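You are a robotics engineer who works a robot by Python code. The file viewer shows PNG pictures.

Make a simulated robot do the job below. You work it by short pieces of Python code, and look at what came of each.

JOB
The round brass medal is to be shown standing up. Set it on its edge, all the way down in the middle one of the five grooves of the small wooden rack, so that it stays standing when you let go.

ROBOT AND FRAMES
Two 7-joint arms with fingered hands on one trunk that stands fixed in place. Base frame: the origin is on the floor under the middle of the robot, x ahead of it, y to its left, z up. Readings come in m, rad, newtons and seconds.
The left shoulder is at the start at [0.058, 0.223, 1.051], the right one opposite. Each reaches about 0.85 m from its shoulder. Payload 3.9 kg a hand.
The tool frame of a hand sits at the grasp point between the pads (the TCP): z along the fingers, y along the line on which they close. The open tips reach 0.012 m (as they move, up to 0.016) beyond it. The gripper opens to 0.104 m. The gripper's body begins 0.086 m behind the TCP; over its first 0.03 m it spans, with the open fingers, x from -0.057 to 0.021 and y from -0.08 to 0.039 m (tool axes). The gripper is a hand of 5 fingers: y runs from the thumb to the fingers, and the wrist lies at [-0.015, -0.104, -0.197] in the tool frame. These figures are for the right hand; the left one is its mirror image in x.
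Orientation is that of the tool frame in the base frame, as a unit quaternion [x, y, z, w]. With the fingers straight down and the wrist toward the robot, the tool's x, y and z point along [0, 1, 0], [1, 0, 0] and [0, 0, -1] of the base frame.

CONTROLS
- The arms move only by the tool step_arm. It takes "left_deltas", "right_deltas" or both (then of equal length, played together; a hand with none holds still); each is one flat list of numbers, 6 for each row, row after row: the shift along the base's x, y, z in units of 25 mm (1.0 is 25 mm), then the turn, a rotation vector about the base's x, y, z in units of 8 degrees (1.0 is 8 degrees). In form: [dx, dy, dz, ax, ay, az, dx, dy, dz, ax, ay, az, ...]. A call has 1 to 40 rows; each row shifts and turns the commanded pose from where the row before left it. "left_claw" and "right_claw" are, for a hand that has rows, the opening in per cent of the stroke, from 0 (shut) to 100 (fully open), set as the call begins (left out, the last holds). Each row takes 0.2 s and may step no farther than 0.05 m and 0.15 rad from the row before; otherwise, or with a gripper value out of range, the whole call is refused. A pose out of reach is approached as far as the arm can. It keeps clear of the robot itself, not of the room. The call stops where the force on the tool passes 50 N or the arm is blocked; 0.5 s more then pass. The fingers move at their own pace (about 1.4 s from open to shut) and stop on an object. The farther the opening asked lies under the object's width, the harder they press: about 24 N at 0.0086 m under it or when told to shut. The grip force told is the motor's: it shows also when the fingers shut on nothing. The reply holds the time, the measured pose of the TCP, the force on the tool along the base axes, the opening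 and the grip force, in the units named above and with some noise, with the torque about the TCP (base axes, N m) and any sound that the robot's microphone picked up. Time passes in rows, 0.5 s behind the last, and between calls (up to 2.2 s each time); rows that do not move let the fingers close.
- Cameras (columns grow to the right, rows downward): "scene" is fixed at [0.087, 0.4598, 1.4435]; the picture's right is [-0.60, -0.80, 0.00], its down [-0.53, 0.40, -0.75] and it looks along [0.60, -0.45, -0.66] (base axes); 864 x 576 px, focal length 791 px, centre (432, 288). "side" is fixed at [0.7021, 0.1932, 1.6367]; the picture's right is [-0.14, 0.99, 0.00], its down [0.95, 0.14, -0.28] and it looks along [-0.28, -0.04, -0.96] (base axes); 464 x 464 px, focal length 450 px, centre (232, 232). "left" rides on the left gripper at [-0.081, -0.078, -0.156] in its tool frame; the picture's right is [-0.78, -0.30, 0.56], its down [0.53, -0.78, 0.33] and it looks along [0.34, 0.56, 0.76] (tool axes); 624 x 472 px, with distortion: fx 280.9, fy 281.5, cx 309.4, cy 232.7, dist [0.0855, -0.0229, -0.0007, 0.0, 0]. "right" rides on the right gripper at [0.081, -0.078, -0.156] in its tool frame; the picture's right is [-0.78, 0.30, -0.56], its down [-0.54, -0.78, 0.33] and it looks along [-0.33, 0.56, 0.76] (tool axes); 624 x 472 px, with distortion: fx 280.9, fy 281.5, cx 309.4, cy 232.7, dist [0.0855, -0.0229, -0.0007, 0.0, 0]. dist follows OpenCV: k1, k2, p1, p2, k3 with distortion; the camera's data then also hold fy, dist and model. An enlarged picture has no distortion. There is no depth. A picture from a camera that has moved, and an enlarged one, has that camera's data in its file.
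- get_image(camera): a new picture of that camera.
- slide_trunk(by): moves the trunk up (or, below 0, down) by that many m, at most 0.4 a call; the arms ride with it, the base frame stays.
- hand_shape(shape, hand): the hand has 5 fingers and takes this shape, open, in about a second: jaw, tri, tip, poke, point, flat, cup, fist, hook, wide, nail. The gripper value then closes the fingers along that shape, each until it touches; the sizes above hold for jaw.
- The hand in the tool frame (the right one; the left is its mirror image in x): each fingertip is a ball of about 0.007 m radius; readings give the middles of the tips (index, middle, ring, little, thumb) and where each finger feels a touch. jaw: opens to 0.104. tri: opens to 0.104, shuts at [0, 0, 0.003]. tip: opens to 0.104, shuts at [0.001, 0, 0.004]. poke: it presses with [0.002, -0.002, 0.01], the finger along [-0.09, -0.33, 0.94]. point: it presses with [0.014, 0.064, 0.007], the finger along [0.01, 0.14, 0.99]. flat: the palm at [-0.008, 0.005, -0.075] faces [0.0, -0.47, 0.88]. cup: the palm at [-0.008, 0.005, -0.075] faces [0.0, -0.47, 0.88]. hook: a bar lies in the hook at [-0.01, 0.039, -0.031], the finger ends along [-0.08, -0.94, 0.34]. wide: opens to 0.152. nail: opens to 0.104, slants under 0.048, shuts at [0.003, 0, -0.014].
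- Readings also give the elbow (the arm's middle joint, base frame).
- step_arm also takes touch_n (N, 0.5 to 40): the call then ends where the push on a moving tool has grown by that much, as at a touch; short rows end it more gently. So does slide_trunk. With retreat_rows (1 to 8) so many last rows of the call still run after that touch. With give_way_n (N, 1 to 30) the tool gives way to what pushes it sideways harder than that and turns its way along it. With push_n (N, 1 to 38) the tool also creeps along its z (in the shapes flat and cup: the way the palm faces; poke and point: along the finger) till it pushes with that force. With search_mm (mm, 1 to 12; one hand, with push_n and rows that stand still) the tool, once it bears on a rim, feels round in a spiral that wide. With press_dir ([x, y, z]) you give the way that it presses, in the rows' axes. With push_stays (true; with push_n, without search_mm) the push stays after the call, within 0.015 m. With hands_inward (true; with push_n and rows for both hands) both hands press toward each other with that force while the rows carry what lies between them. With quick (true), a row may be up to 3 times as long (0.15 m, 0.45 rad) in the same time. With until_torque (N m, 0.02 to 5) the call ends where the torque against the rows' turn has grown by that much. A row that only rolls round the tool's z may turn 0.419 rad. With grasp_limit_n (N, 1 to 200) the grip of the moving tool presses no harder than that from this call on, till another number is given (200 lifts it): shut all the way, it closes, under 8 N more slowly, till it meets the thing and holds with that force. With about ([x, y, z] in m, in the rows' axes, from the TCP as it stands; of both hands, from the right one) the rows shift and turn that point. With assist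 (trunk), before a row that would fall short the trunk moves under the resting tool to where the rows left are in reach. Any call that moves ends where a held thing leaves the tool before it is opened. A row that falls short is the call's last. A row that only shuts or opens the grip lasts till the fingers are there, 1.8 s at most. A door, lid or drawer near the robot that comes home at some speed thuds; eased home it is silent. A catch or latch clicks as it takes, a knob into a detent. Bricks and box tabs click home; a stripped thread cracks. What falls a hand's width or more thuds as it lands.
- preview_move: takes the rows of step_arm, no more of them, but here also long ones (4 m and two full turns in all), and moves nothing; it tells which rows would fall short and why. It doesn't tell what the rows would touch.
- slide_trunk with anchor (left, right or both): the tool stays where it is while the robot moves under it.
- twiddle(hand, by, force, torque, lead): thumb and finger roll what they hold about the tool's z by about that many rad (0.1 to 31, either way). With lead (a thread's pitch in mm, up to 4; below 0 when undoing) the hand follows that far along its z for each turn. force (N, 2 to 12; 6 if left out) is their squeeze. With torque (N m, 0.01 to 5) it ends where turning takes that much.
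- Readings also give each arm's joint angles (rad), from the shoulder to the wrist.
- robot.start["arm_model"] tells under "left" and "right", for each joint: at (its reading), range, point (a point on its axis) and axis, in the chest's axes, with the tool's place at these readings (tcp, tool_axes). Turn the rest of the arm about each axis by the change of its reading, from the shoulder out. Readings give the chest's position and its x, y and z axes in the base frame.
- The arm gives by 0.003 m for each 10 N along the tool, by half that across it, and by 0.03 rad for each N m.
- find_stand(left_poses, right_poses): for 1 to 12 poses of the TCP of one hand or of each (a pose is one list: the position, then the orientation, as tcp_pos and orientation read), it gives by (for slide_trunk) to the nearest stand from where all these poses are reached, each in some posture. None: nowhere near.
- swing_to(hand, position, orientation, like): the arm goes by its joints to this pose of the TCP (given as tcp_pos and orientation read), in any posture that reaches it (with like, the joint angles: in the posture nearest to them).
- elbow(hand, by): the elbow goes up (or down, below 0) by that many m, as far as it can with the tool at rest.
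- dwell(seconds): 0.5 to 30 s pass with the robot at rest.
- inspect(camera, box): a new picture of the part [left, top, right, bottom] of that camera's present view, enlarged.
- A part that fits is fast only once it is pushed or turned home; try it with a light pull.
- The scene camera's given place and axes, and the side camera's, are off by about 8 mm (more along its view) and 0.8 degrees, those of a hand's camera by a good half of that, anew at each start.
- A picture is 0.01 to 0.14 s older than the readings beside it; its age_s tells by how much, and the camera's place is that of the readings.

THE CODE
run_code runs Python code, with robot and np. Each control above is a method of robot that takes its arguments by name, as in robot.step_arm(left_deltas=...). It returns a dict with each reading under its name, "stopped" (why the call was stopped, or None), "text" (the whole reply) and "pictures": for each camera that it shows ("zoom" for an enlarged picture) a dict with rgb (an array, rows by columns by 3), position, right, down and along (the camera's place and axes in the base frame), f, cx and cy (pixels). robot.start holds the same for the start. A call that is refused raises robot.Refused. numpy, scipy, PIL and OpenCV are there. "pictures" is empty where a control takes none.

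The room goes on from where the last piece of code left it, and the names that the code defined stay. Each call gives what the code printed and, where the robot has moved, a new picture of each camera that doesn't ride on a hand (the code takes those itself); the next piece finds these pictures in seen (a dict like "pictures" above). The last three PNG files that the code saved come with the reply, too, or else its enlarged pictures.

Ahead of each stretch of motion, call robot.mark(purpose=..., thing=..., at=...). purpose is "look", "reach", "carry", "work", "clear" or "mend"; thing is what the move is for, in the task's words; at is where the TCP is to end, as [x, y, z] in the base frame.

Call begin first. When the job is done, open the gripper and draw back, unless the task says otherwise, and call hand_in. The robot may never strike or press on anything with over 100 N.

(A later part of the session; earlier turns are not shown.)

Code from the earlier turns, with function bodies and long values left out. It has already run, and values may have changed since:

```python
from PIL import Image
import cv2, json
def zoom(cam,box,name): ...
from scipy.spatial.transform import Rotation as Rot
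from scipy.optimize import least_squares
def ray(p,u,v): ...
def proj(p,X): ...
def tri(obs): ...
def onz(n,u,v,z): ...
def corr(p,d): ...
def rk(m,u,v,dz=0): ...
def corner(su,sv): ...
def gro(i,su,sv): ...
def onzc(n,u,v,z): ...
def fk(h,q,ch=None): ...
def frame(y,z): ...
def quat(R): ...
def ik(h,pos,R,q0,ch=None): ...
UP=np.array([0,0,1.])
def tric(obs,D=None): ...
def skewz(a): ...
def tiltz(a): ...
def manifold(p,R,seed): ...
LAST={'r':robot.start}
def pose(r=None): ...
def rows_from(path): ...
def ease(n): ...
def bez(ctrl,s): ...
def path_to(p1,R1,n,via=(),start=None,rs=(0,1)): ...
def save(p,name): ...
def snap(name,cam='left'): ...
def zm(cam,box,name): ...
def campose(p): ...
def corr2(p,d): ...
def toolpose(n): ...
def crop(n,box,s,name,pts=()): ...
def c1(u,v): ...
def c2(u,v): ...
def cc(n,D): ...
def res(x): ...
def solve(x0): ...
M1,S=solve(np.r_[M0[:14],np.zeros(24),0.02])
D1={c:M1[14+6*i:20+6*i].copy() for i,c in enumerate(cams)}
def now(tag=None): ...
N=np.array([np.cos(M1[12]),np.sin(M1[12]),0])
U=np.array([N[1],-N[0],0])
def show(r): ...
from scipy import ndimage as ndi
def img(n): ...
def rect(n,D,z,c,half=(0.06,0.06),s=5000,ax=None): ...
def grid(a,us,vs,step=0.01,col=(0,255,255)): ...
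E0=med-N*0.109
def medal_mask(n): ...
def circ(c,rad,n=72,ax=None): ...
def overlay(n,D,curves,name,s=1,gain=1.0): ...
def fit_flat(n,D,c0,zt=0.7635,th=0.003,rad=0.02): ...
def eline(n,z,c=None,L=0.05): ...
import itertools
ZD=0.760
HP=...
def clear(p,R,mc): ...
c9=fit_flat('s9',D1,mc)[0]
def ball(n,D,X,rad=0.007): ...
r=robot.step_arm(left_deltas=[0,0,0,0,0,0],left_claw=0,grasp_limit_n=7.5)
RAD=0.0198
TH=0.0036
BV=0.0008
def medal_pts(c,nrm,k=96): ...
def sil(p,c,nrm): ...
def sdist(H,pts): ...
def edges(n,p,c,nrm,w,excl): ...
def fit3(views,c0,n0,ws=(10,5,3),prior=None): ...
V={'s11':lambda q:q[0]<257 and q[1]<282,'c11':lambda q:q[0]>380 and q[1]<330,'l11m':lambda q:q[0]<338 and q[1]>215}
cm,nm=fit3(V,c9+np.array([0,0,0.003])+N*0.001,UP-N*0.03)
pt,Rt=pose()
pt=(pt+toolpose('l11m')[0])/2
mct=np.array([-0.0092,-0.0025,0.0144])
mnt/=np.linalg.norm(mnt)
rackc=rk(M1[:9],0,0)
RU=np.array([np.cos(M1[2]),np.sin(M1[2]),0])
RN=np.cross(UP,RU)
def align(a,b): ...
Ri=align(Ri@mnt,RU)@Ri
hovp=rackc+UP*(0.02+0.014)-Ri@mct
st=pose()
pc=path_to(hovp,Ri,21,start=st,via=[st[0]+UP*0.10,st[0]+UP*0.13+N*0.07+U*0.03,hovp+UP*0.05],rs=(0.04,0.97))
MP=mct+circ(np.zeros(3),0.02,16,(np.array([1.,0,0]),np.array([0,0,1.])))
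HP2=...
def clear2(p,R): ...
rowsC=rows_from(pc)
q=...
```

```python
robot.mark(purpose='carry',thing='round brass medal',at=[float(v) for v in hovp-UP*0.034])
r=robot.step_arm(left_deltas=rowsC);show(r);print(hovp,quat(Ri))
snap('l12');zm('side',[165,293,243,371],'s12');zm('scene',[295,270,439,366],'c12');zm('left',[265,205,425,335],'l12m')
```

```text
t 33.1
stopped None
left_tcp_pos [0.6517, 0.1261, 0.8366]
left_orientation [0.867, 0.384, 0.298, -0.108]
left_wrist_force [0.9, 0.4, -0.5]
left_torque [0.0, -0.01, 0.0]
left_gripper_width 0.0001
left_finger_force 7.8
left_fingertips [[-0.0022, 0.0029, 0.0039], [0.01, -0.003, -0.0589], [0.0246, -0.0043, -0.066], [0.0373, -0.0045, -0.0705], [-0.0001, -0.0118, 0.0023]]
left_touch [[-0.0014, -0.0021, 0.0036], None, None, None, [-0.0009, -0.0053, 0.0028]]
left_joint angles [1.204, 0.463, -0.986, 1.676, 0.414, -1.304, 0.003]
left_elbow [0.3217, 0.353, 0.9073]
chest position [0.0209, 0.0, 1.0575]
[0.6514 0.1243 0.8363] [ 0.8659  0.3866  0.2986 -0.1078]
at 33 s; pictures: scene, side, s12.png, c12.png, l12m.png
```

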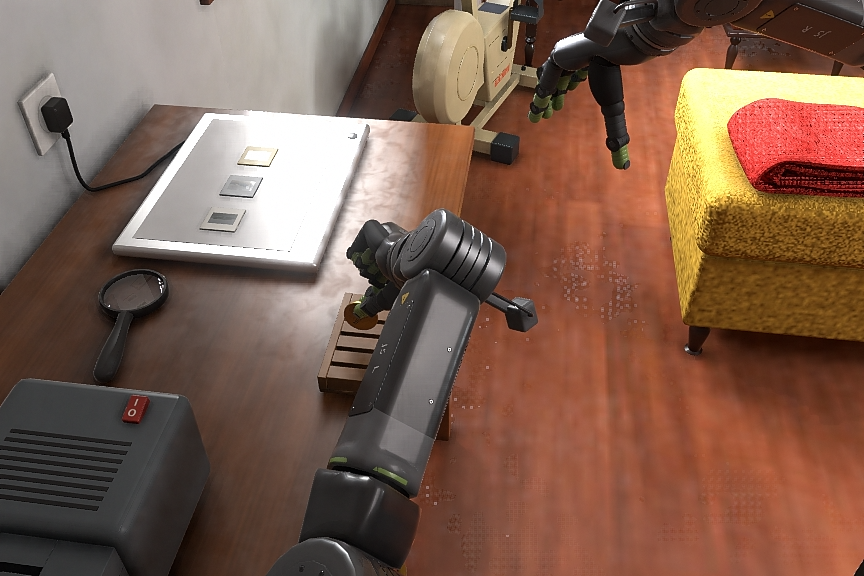

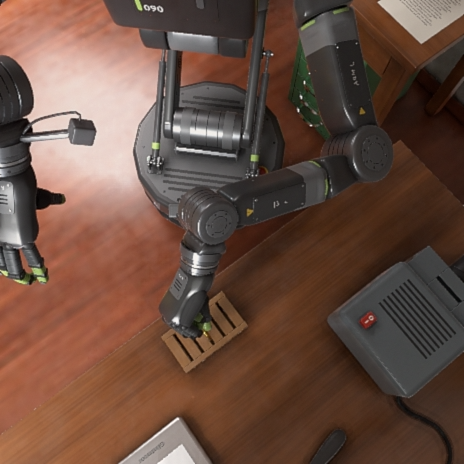

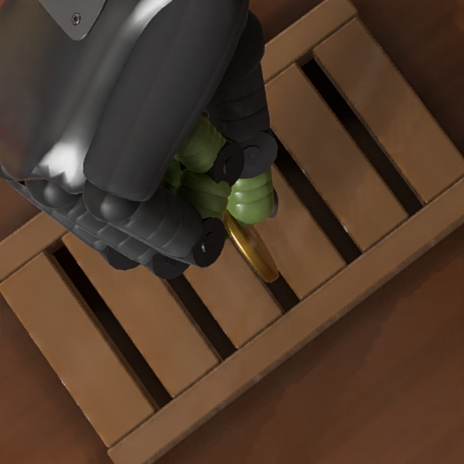

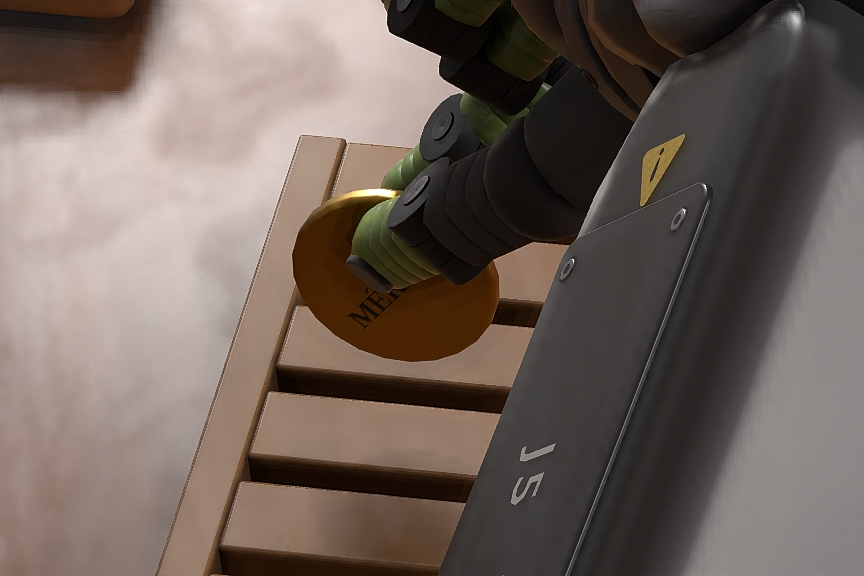

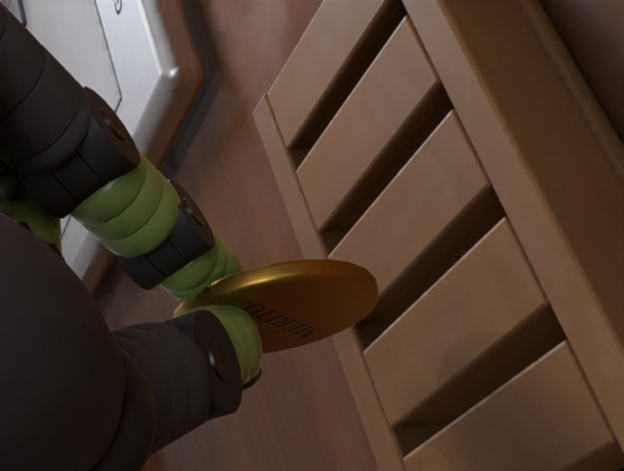

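```python
def rack_lines(m):
    L=[]
    for i in range(-2,3):
        for su in(-1,1):L.append(np.array([rk(m,i*m[7]+su*m[8]/2,v) for v in np.linspace(-m[6]/2,m[6]/2,16)]))
    for sv in(-1,1):
        L.append(np.array([rk(m,u,sv*m[6]/2) for u in np.linspace(-m[4]/2,m[4]/2,40)]));L.append(np.array([rk(m,u,sv*m[5]/2) for u in np.linspace(-m[4]/2,m[4]/2,40)]))
    return [(l,(0,255,0)) for l in L]
pt,Rt=pose()
c0=pt+Rt@(mct+np.array([0,-0.003,0]));n0=Rt@mnt
for n in['s12','c12','l12m']:
    H=sil(cc(n,D1),c0,n0)
    overlay(n,D1,rack_lines(M1[:9])+[(circ(c0-n0*0.0018,0.02,72,(np.cross(n0,UP)/np.linalg.norm(np.cross(n0,UP)),np.cross(n0,np.cross(n0,UP))/np.linalg.norm(np.cross(n0,UP)))),(255,0,0))],'o_'+n,s=2 if n!='c12' else 1,gain=1.5)
```

```text
at 33 s; pictures: o_s12.png, o_c12.png, o_l12m.png
```

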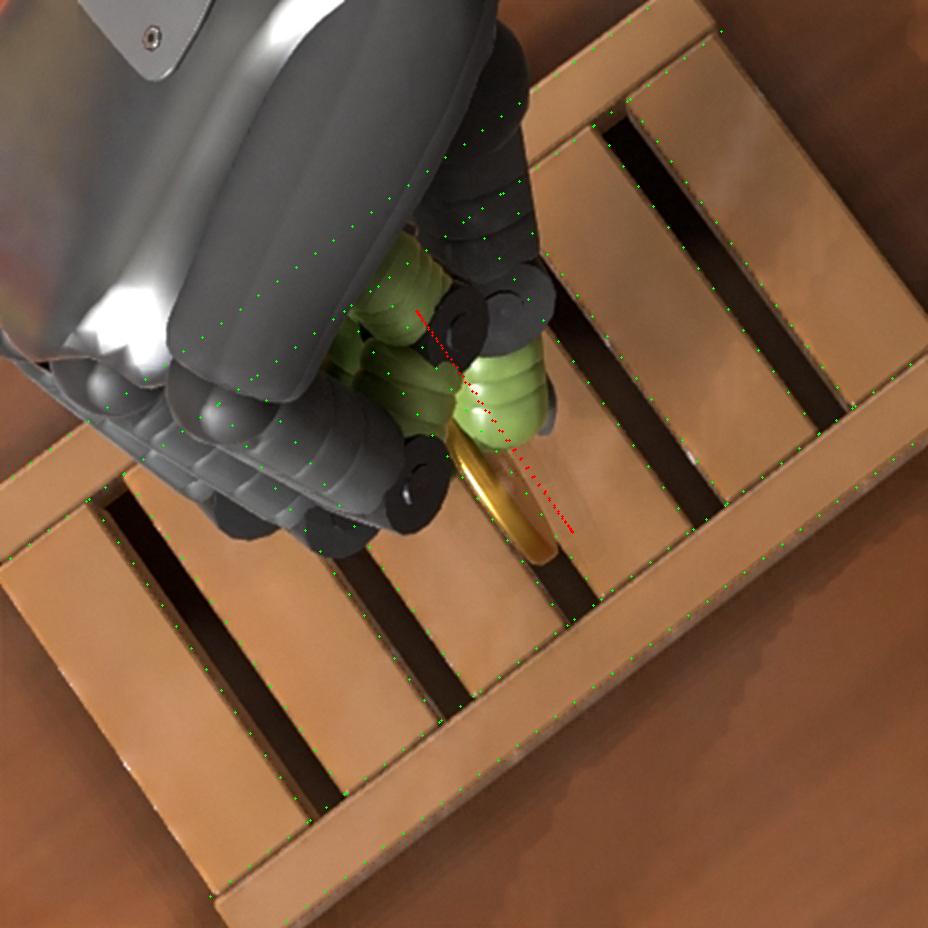

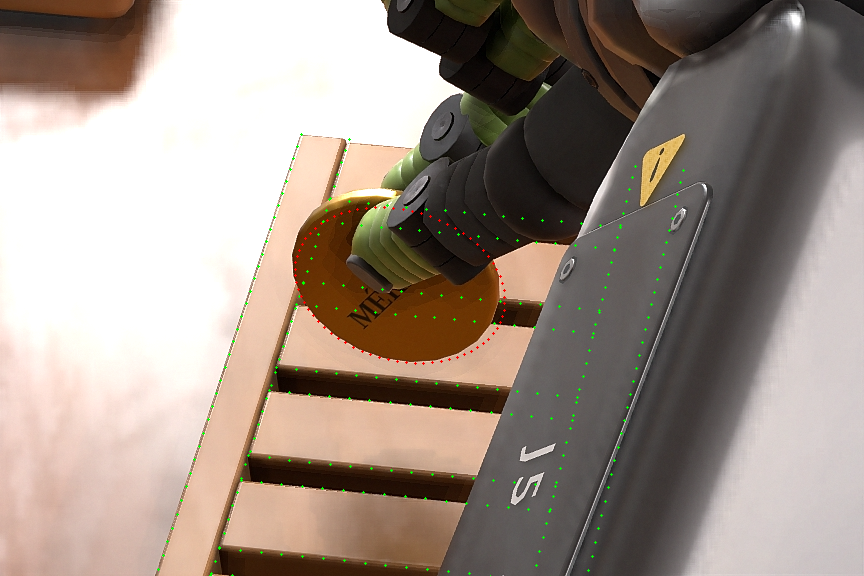

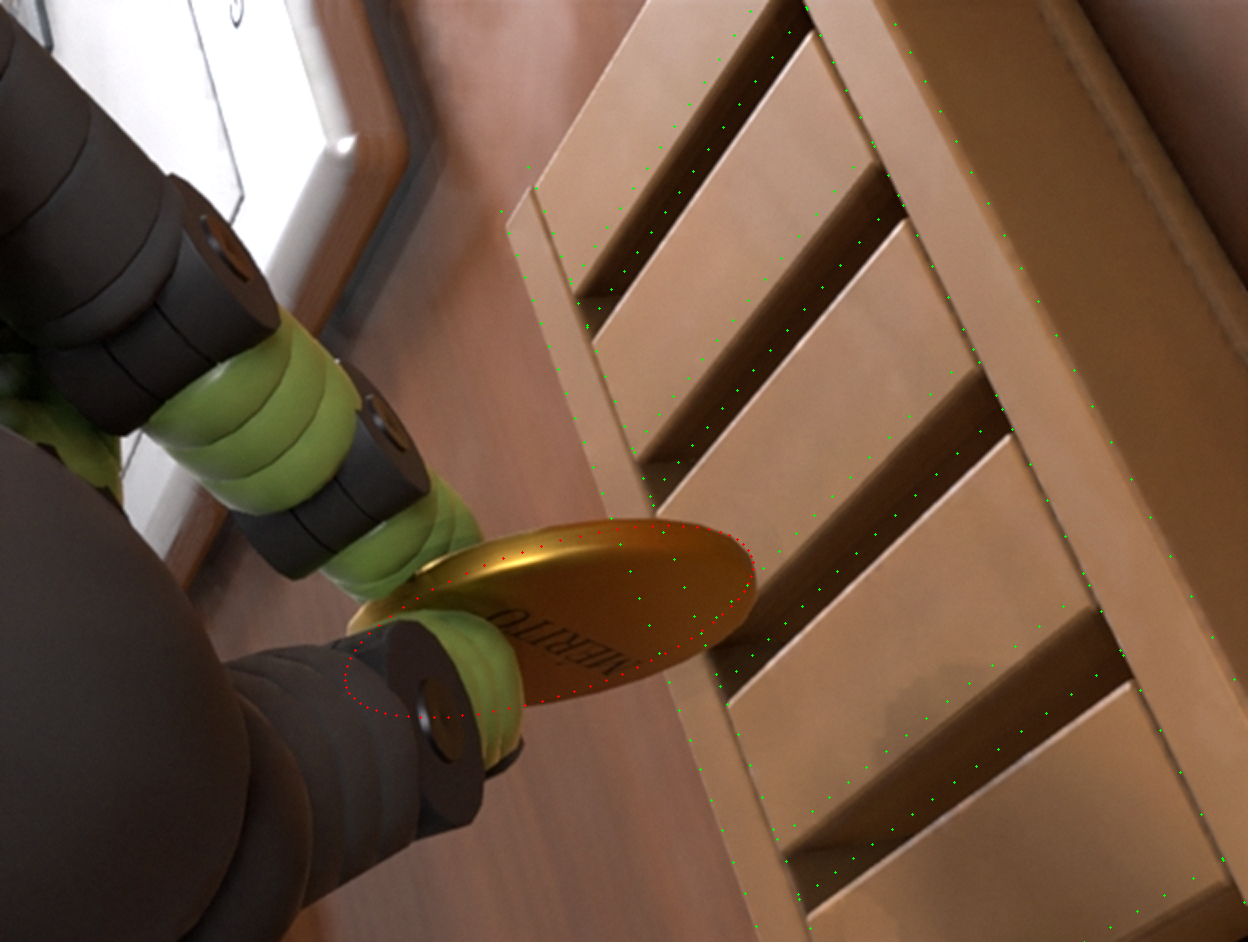

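```python
h2=lambda L:(np.array(L,float)+.5)/2-.5
m=M1[:9]
ob=[(gro(2,1,1),(577,293)),(gro(2,-1,1),(594,343)),(gro(2,-1,-1),(812,33)),(gro(1,1,1),(638,461)),(gro(1,1,-1),(873,161)),(gro(1,-1,1),(657,513)),(gro(1,-1,-1),(905,219)),(gro(0,1,-1),(977,366)),(gro(0,-1,1),(729,706)),(gro(0,-1,-1),(1010,434)),(gro(-1,1,1),(784,852)),(gro(-1,1,-1),(1093,605)),(gro(-1,-1,1),(808,917)),(gro(-1,-1,-1),(1131,682)),(gro(-2,1,-1),(1224,884)),(corner(1,1),(505,229))]
def reg(n,ob):
    X=np.array([f(m) for f,_ in ob]);uv=h2([q for _,q in ob]);p=cc(n,D1)
    s=least_squares(lambda d:np.r_[((proj(corr2(p,d),X)-uv)/1.5).ravel(),d[:3]/0.0015,d[3:]/0.004],np.zeros(6),x_scale=0.001)
    print('reg',s.x,np.std(s.fun[:-6])*1.5);return corr2(p,s.x)
CL=reg('l12m',ob)
PT={'l12m':h2([(350,628),(365,605),(420,570),(485,540),(550,526),(610,518),(660,518),(705,525),(740,543),(757,580),(748,610),(715,640),(670,668),(610,688),(560,700),(528,705)]),
'c12':np.array([(380,188),(355,190),(330,198),(305,220),(293,250),(296,285),(315,322),(345,345),(385,359),(425,361),(460,350),(485,332),(498,300),(497,270)],float),
's12':h2([(447,450),(470,487),(500,525),(525,553),(540,565),(555,555),(557,540),(545,510),(530,480),(510,453)])}
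def fitpts(Cs,PT,c0,refine=(),draw=True):
    def un(x):
        nr=RU+RN*x[3]+UP*x[4];return c0+x[:3]*0.02,nr/np.linalg.norm(nr)
    def f(y):
        x=y-1;c,nr=un(x);r=[]
        for i,n in enumerate(PT):
            sh=x[5+2*i:7+2*i]*20;r.append(sdist(sil(Cs[n],c,nr),PT[n]+sh));r.append(sh/(Cs[n]['f']/np.linalg.norm(c-Cs[n]['position'])*0.0005))
        return np.concatenate(r)
    s=least_squares(f,np.ones(5+2*len(PT)),loss='soft_l1',diff_step=2e-3);x=s.x-1;c,nr=un(x)
    d=c-rackc;print('centre u,v,z',np.round(1000*np.array([d@RU,d@RN,d[2]]),2),'yaw',np.degrees(np.arcsin(nr@RN)).round(2),'lean',np.degrees(np.arcsin(nr[2])).round(2),'shifts',(x[5:]*20).round(1),'rms',s.fun.std().round(2))
    for i,n in enumerate(PT):
        if not draw:break
        im=np.clip(img(n)*1.5,0,255).astype(np.uint8);im=cv2.resize(im,None,fx=3,fy=3,interpolation=cv2.INTER_CUBIC)
        Q=(sil(Cs[n],c,nr)-x[5+2*i:7+2*i]*20+.5)*3-.5
        cv2.polylines(im,[np.round(Q).astype(np.int32)],True,(255,0,0),1)
        for u,v in PT[n]:cv2.circle(im,(int(u*3+1.5),int(v*3+1.5)),2,(0,255,255),-1)
        x0,y0=np.maximum(Q.min(0)-70,0).astype(int);x1,y1=(Q.max(0)+70).astype(int)
        Image.fromarray(im[y0:y1,x0:x1]).save('f_'+n+'.png')
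    return c,nr
Cs={'l12m':CL,'c12':cc('c12',D1),'s12':cc('s12',D1)}
cm,nm=fitpts(Cs,PT,c0)
print('tool',Rt.T@(cm-pt),Rt.T@nm)
for sub in[['l12m','c12'],['s12','c12'],['l12m','s12']]:fitpts(Cs,{k:PT[k] for k in sub},cm,draw=False)
```

```text
reg [-0.0004 -0.0023 -0.001  -0.0005 -0.0018  0.001 ] 1.4229707148127475
centre u,v,z [-2.04  3.1  32.75] yaw -3.17 lean -4.91 shifts [-0.4 -0.9  0.2  0.6  1.5  0.2] rms 0.87
tool [-0.0088 -0.0035  0.0166] [-0.1497  0.9877  0.0462]
centre u,v,z [-2.36  3.06 33.  ] yaw -3.07 lean -4.55 shifts [-0.7  0.5  0.   0.8] rms 0.86
centre u,v,z [-1.57  2.98 32.6 ] yaw -1.79 lean -5.51 shifts [ 0.7  0.3  1.2 -0.3] rms 0.7
centre u,v,z [-1.99  3.   32.64] yaw -3.27 lean -4.83 shifts [ 0.2 -1.4  1.2  0.1] rms 0.74
at 33 s; pictures: f_l12m.png, f_c12.png, f_s12.png
```

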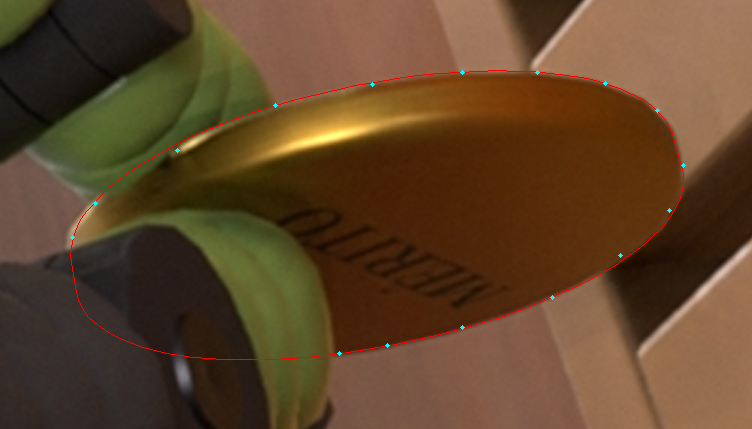

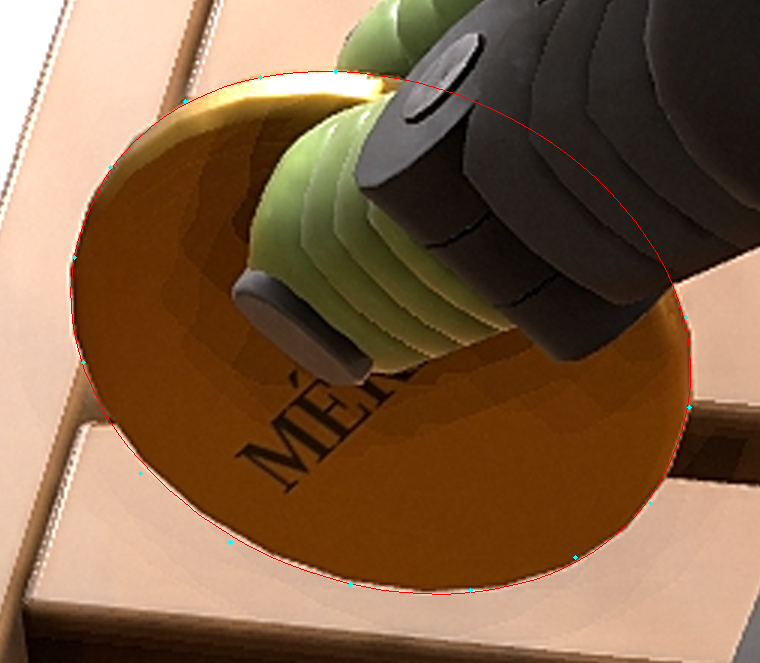

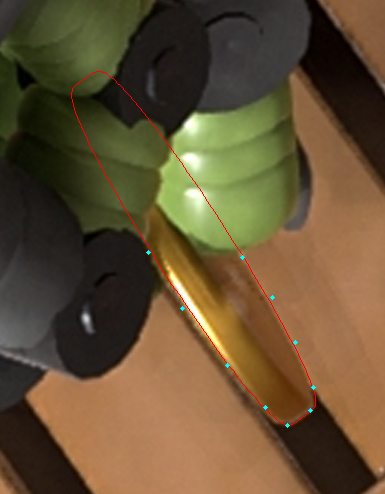

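```python
def fixmove(cm,nm,zc,n,v=0.0,u=0.0):
    pt,Rt=pose();A=align(nm,RU);tc=rackc+UP*zc+RN*v+RU*u
    return path_to(tc+A@(pt-cm),A@Rt,n,start=(pt,Rt))
pd=fixmove(cm,nm,0.0232,5,v=0.0005)
r=robot.step_arm(left_deltas=rows_from(pd));show(r);print(pd[-1][0],quat(pd[-1][1]))
zm('side',[165,293,243,371],'s13');zm('scene',[295,270,439,366],'c13');zm('left',[265,205,425,335],'l13m')
for n in['s13','l13m']:
    Image.fromarray(cv2.resize(np.clip(img(n)*1.5,0,255).astype(np.uint8),None,fx=2,fy=2,interpolation=cv2.INTER_CUBIC)).save('b_'+n+'.png')
```

```text
t 34.5
stopped None
left_tcp_pos [0.6499, 0.1232, 0.8264]
left_orientation [0.849, 0.421, 0.308, -0.08]
left_wrist_force [-0.4, 0.2, -1.2]
left_torque [-0.01, -0.01, 0.01]
left_gripper_width 0.0001
left_finger_force 6.7
left_fingertips [[-0.0022, 0.0029, 0.0039], [0.01, -0.003, -0.0589], [0.0246, -0.0043, -0.066], [0.0373, -0.0045, -0.0705], [-0.0001, -0.0118, 0.0023]]
left_touch [[-0.0009, -0.0019, 0.004], None, None, None, [-0.0013, -0.0066, 0.0025]]
left_joint angles [1.145, 0.464, -0.977, 1.709, 0.302, -1.274, 0.112]
left_elbow [0.3131, 0.3552, 0.893]
chest position [0.0208, 0.0, 1.0575]
[0.6504 0.1239 0.8272] [ 0.8497  0.4199  0.3092 -0.0782]
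at 34 s; pictures: scene, side, l13m.png, b_s13.png, b_l13m.png
```

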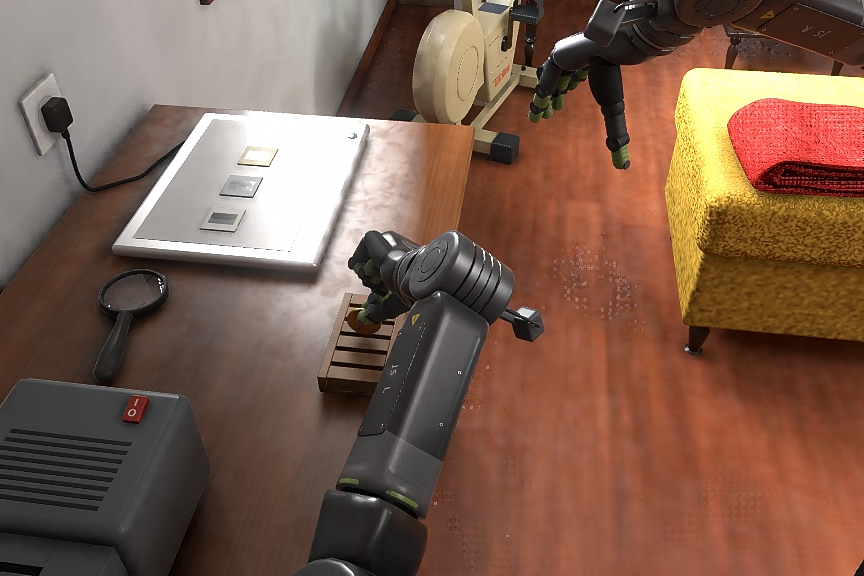

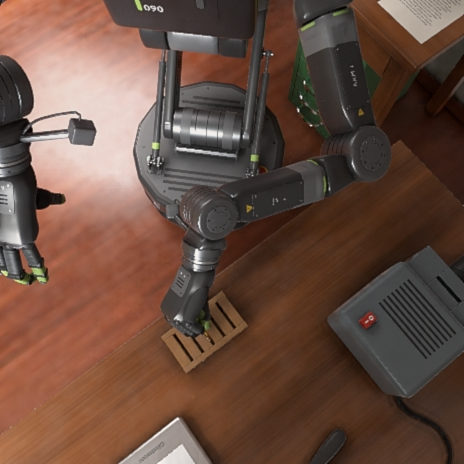

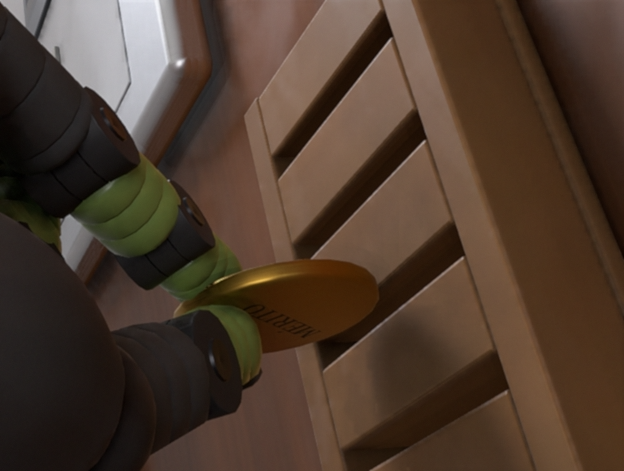

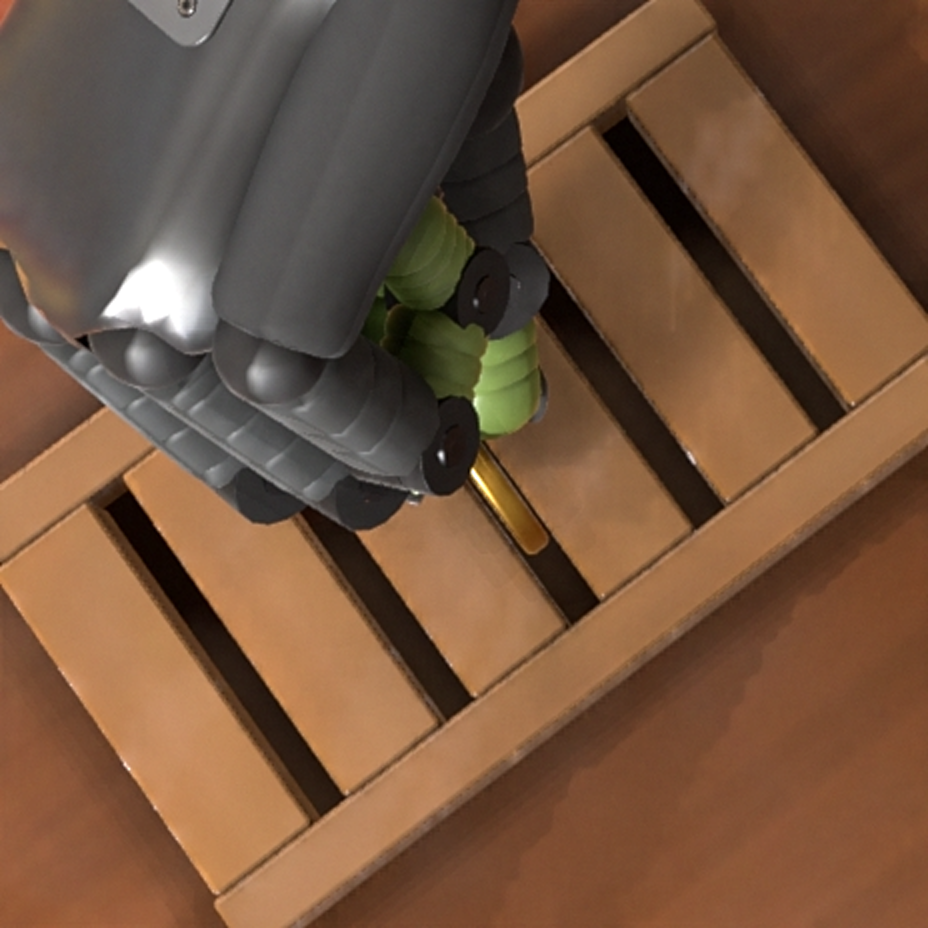

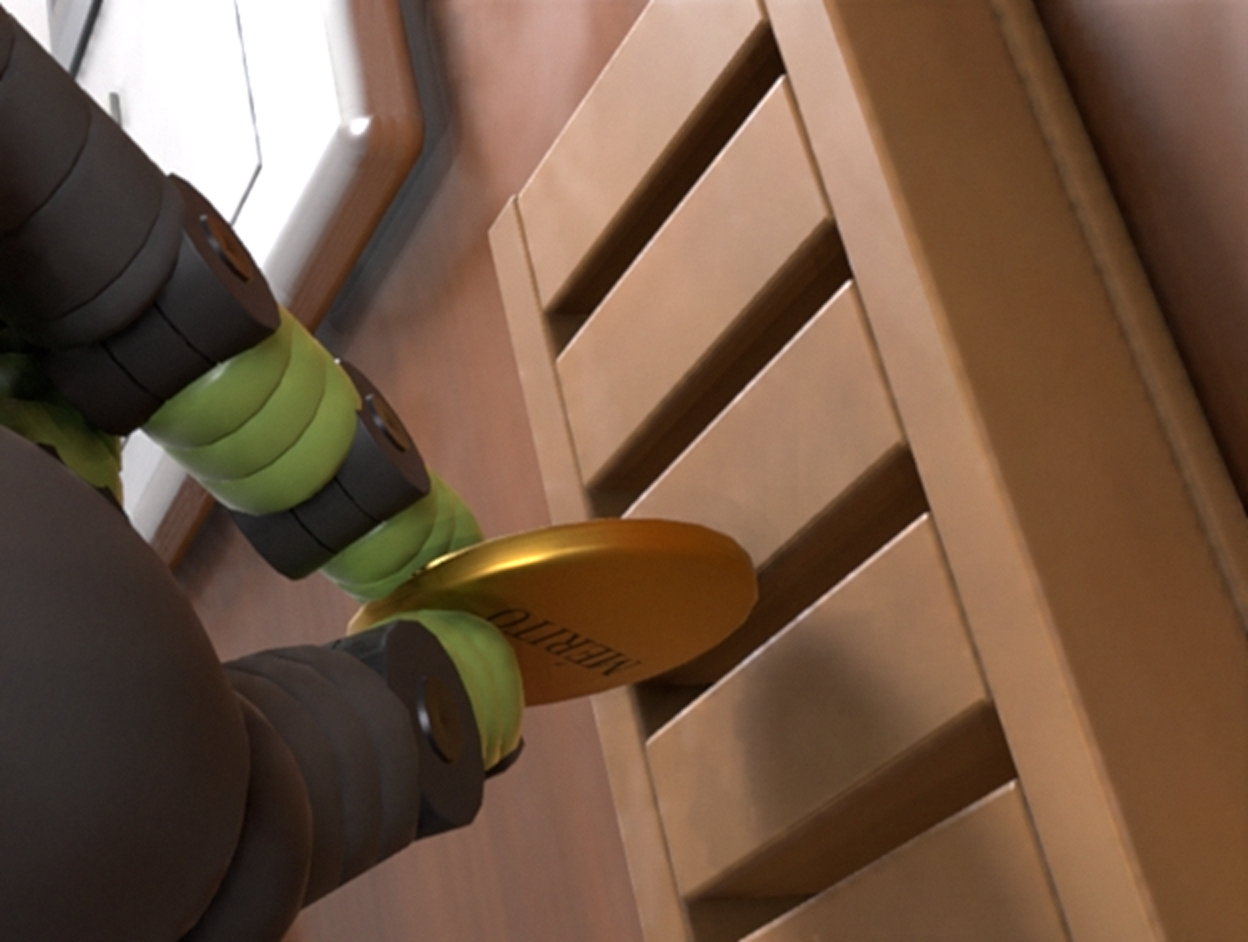

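```python
z13=pose()[0][2]
rows=[]
for d in[2,3,3.5,3.5,3,2.5,1.8,1.2,1,1,1,1,1,0.8]:rows+=[0,0,-d/25,0,0,0]
r=robot.step_arm(left_deltas=rows,touch_n=2.0);show(r);print('went down',z13-pose()[0][2])
zm('side',[165,293,243,371],'s14');zm('scene',[295,285,439,381],'c14');zm('left',[265,205,425,335],'l14m')
```

```text
t 37.9
stopped stopped in row 14 (left hand): the force on the tool changed by as much as was asked; the commanded pose now lies on the row's line, as far along as the tool got
left_tcp_pos [0.6498, 0.1214, 0.8033]
left_orientation [0.849, 0.421, 0.308, -0.081]
left_wrist_force [-0.1, -0.3, 1.3]
left_torque [0.0, 0.02, 0.01]
left_gripper_width 0.0001
left_finger_force 7.6
left_fingertips [[-0.0022, 0.0029, 0.0039], [0.01, -0.003, -0.0589], [0.0246, -0.0043, -0.066], [0.0373, -0.0045, -0.0705], [0.0015, -0.0113, 0.003]]
left_touch [[-0.0013, -0.0018, 0.0034], None, None, None, [-0.0006, -0.0048, 0.0032]]
left_joint angles [1.105, 0.461, -0.99, 1.688, 0.264, -1.23, 0.126]
left_elbow [0.308, 0.3547, 0.884]
chest position [0.0206, -0.0001, 1.0575]
>> stopped in row 14 (left hand): the force on the tool changed by as much as was asked; the commanded pose now lies on the row's line, as far along as the tool got
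went down 0.02310000000000001
at 38 s; pictures: scene, side, s14.png, c14.png, l14m.png
```

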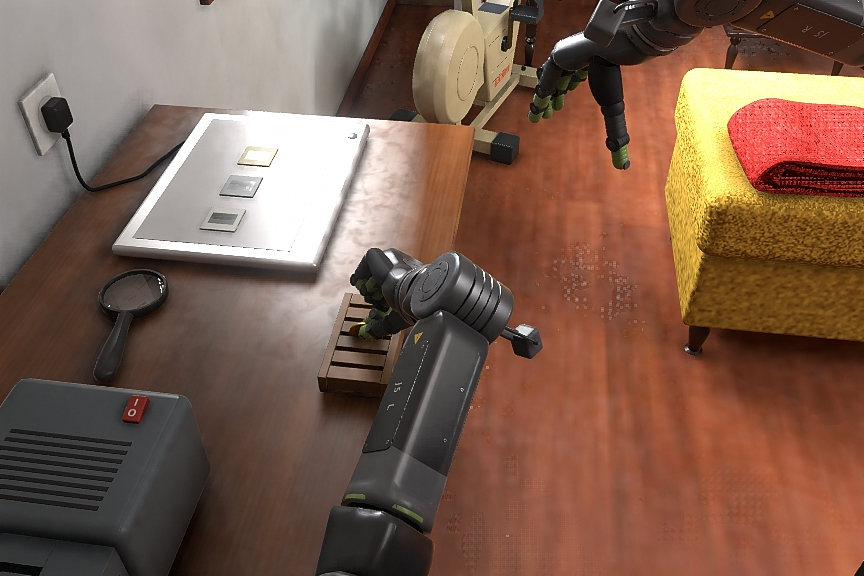

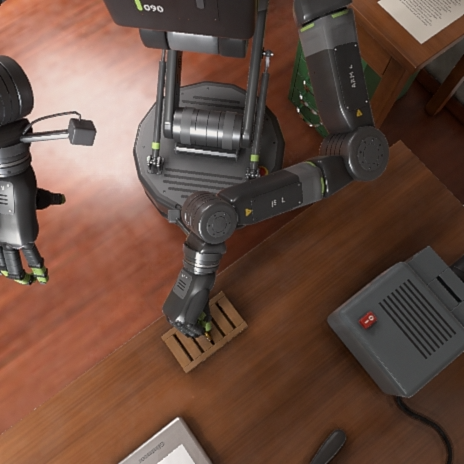

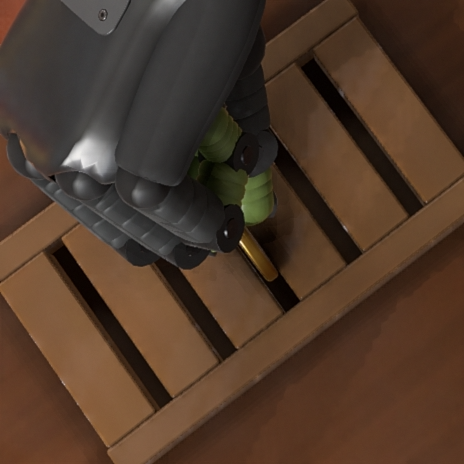

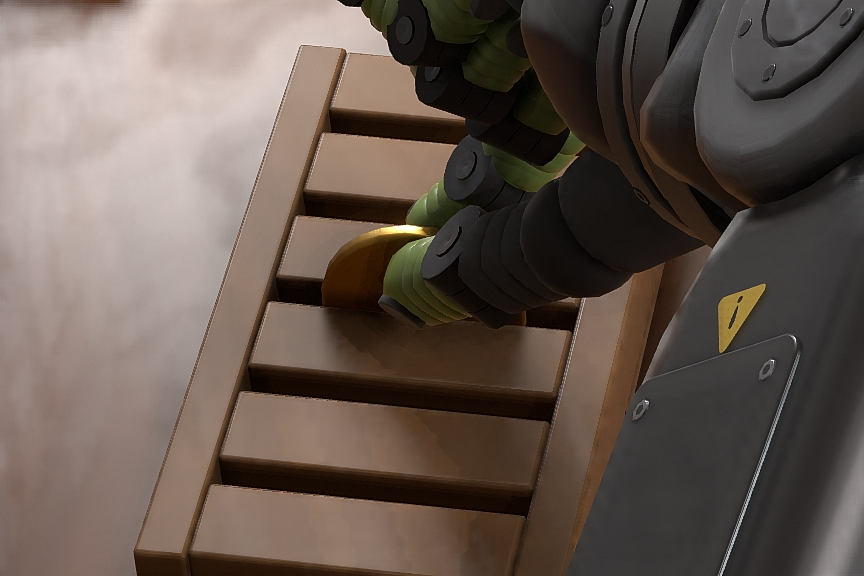

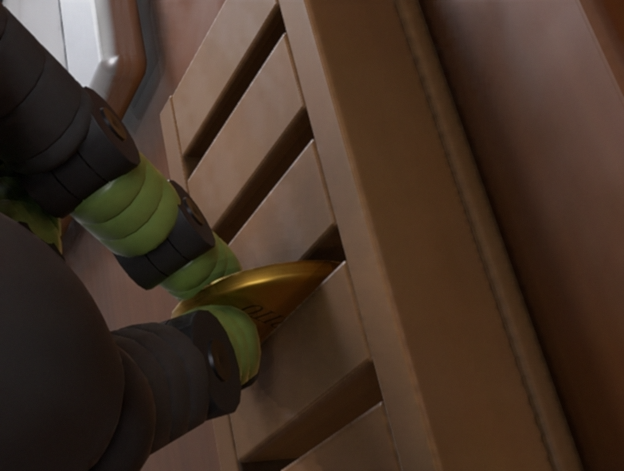

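```python
pt,Rt=pose();endp=pt+UP*0.13-N*0.07
robot.mark(purpose='clear',thing='round brass medal',at=[float(v) for v in endp])
pe=path_to(endp,Rt,9,start=(pt,Rt),via=[pt+UP*0.06])
rowsE=rows_from(pe)
r=robot.step_arm(left_deltas=[0]*12+rowsE[:18],left_claw=20);show(r)
r=robot.step_arm(left_deltas=rowsE[18:],left_claw=100);show(r)
zm('side',[165,293,243,371],'s15');zm('scene',[295,285,439,381],'c15');snap('l15')
```

```text
t 40.4
stopped None
left_tcp_pos [0.6447, 0.1191, 0.8392]
left_orientation [0.849, 0.421, 0.308, -0.081]
left_wrist_force [-0.5, -0.3, 0.6]
left_torque [0.02, -0.03, -0.03]
left_gripper_width 0.0211
left_finger_force 0.1
left_fingertips [[-0.0003, 0.0177, 0.0045], [0.0085, -0.0034, -0.0468], [0.0254, -0.0073, -0.0543], [0.0358, -0.0093, -0.062], [0.0001, -0.0189, 0.0033]]
left_joint angles [1.157, 0.454, -0.963, 1.731, 0.311, -1.316, 0.105]
left_elbow [0.3159, 0.3525, 0.8945]
chest position [0.0207, -0.0001, 1.0575]
t 41.9
stopped None
left_tcp_pos [0.5992, 0.0715, 0.933]
left_orientation [0.849, 0.421, 0.308, -0.08]
left_wrist_force [0.0, -1.1, 0.0]
left_torque [0.0, -0.01, 0.0]
left_gripper_width 0.1041
left_finger_force 0.0
left_fingertips [[-0.0003, 0.0588, 0.0017], [0.0101, -0.0042, -0.0472], [0.0254, -0.0073, -0.0543], [0.0358, -0.0093, -0.062], [-0.0002, -0.0587, 0.0023]]
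left_joint angles [1.307, 0.335, -0.925, 1.868, 0.374, -1.639, 0.131]
left_elbow [0.345, 0.3158, 0.9343]
chest position [0.0206, -0.0005, 1.0575]
at 42 s; pictures: scene, side, s15.png, c15.png, l15.png
```

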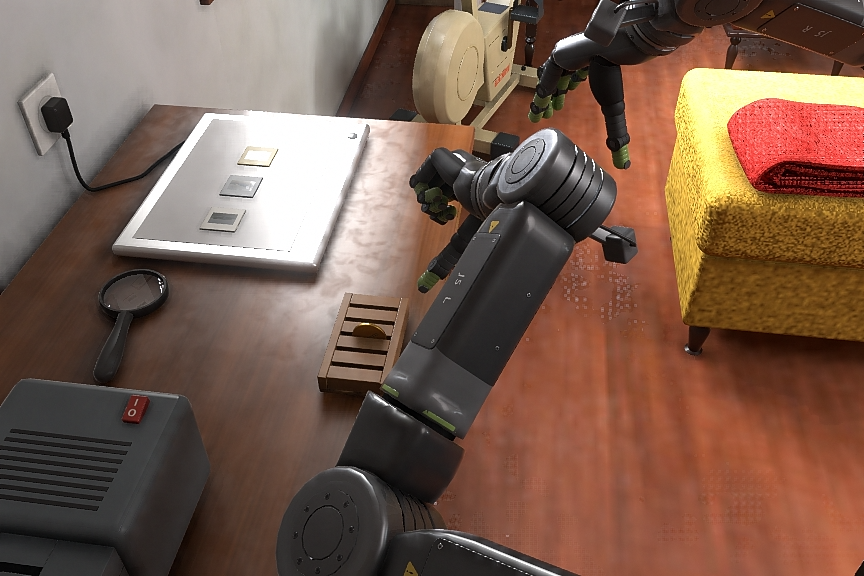

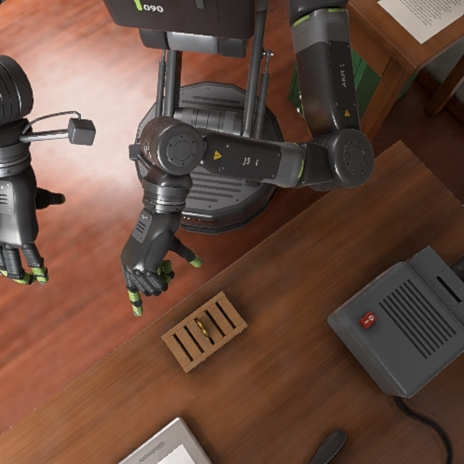

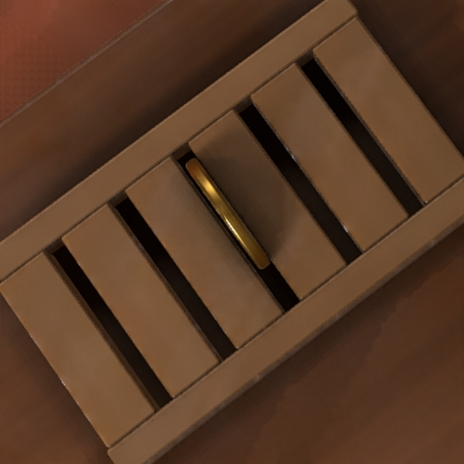

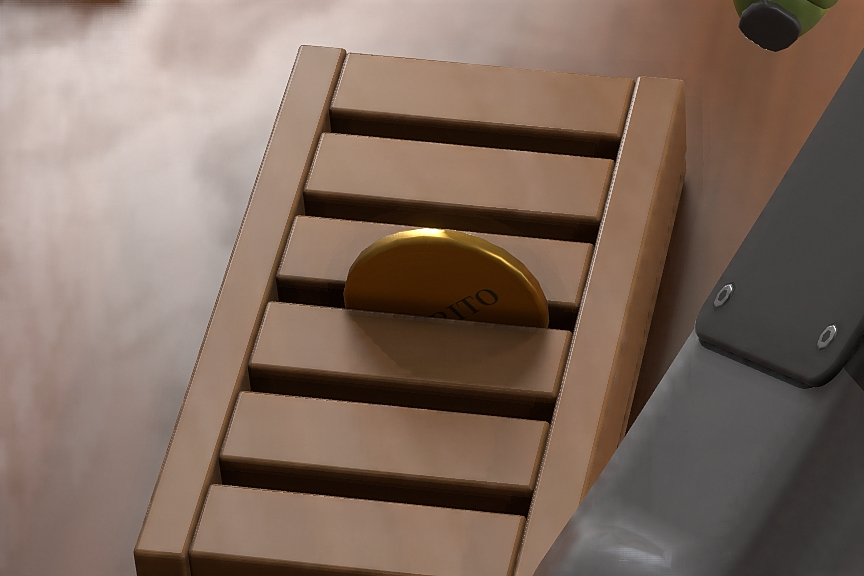

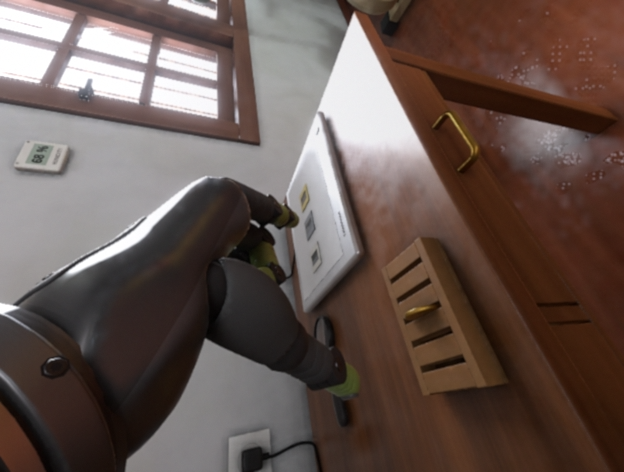

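```python
PT={'c15':np.array([(344,300),(346,279),(358,258),(378,241),(402,231),(430,228),(460,232),(490,243),(518,262),(539,285),(548,310)],float),
's15':np.array([(186,165),(193,158),(200,161),(222,194),(246,228),(269,259),(268,266),(261,269),(245,250),(220,215),(198,184)],float)}
cf,nf=fitpts({k:cc(k,D1) for k in PT},PT,rackc-RN*0.004,draw=False)
print('bottom of medal z',cf[2]-0.02,'rack top',rackc[2],'desk',ZD)
robot.dwell(seconds=2)
zm('scene',[295,285,439,381],'c16');zm('side',[165,293,243,371],'s16')
for a,b,box in[('c15','c16',(330,215,580,335)),('s15','s16',(170,140,300,300))]:
    g=lambda n:cv2.cvtColor(img(n),cv2.COLOR_RGB2GRAY)[box[1]:box[3],box[0]:box[2]]
    print(a,np.abs(g(a)-g(b)).mean(),cv2.phaseCorrelate(g(a),g(b)))
```

```text
centre u,v,z [-0.52 -4.63  0.03] yaw -0.2 lean -0.55 shifts [ 0.3 -0.5  0.3 -0.1] rms 0.67
bottom of medal z 0.7652266401880522 rack top 0.7851964248910807 desk 0.76
c15 1.0653017 ((-0.015135581153870703, 0.0023072601253133485), 1.0011136960983276)
s15 0.7625759 ((0.48132813129170415, -0.03338429616859173), 0.9833990526199341)
at 44 s; pictures: scene, side, c16.png, s16.png
```

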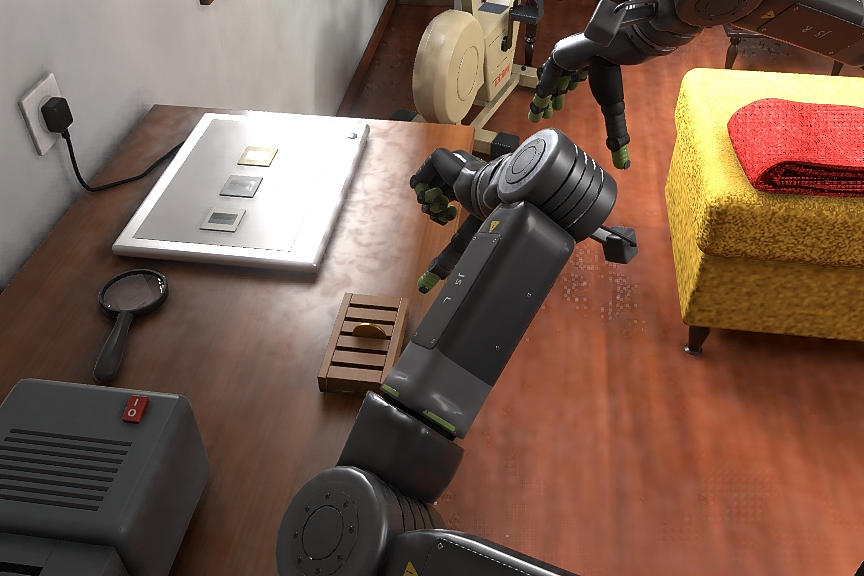

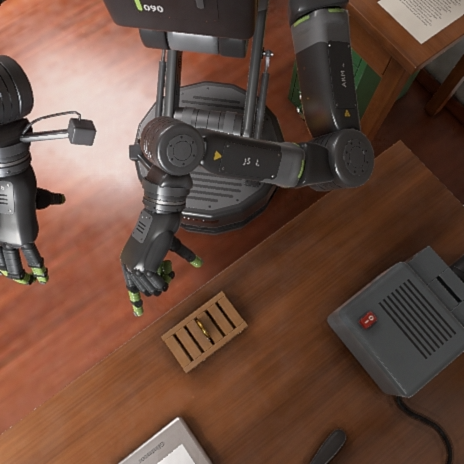

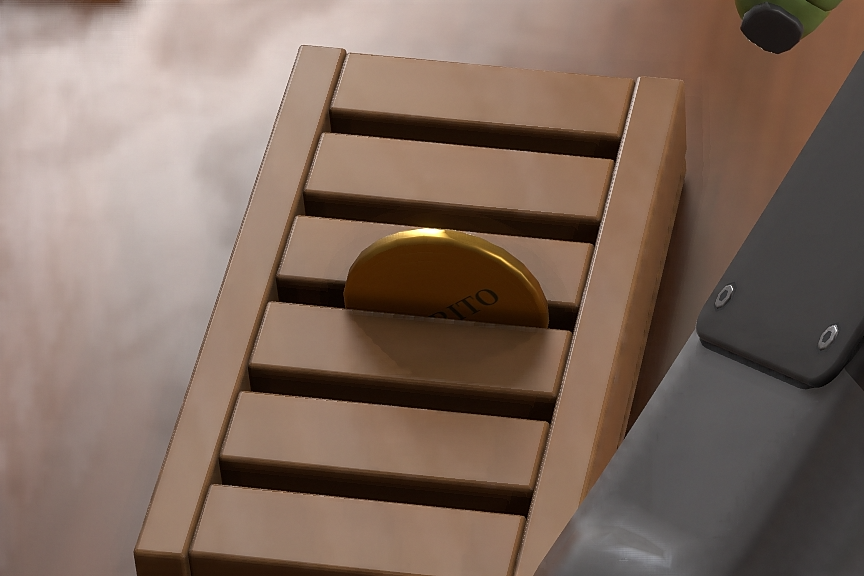

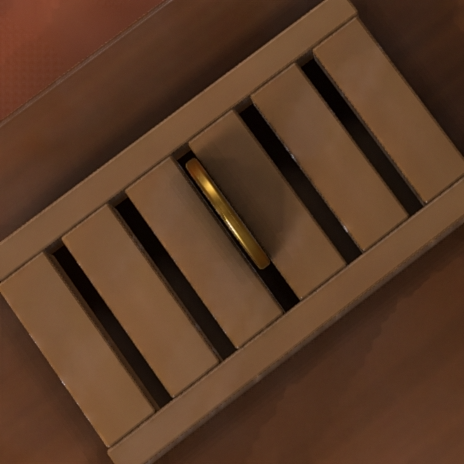

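Request:
hand_in()

```text
Handed in.
```

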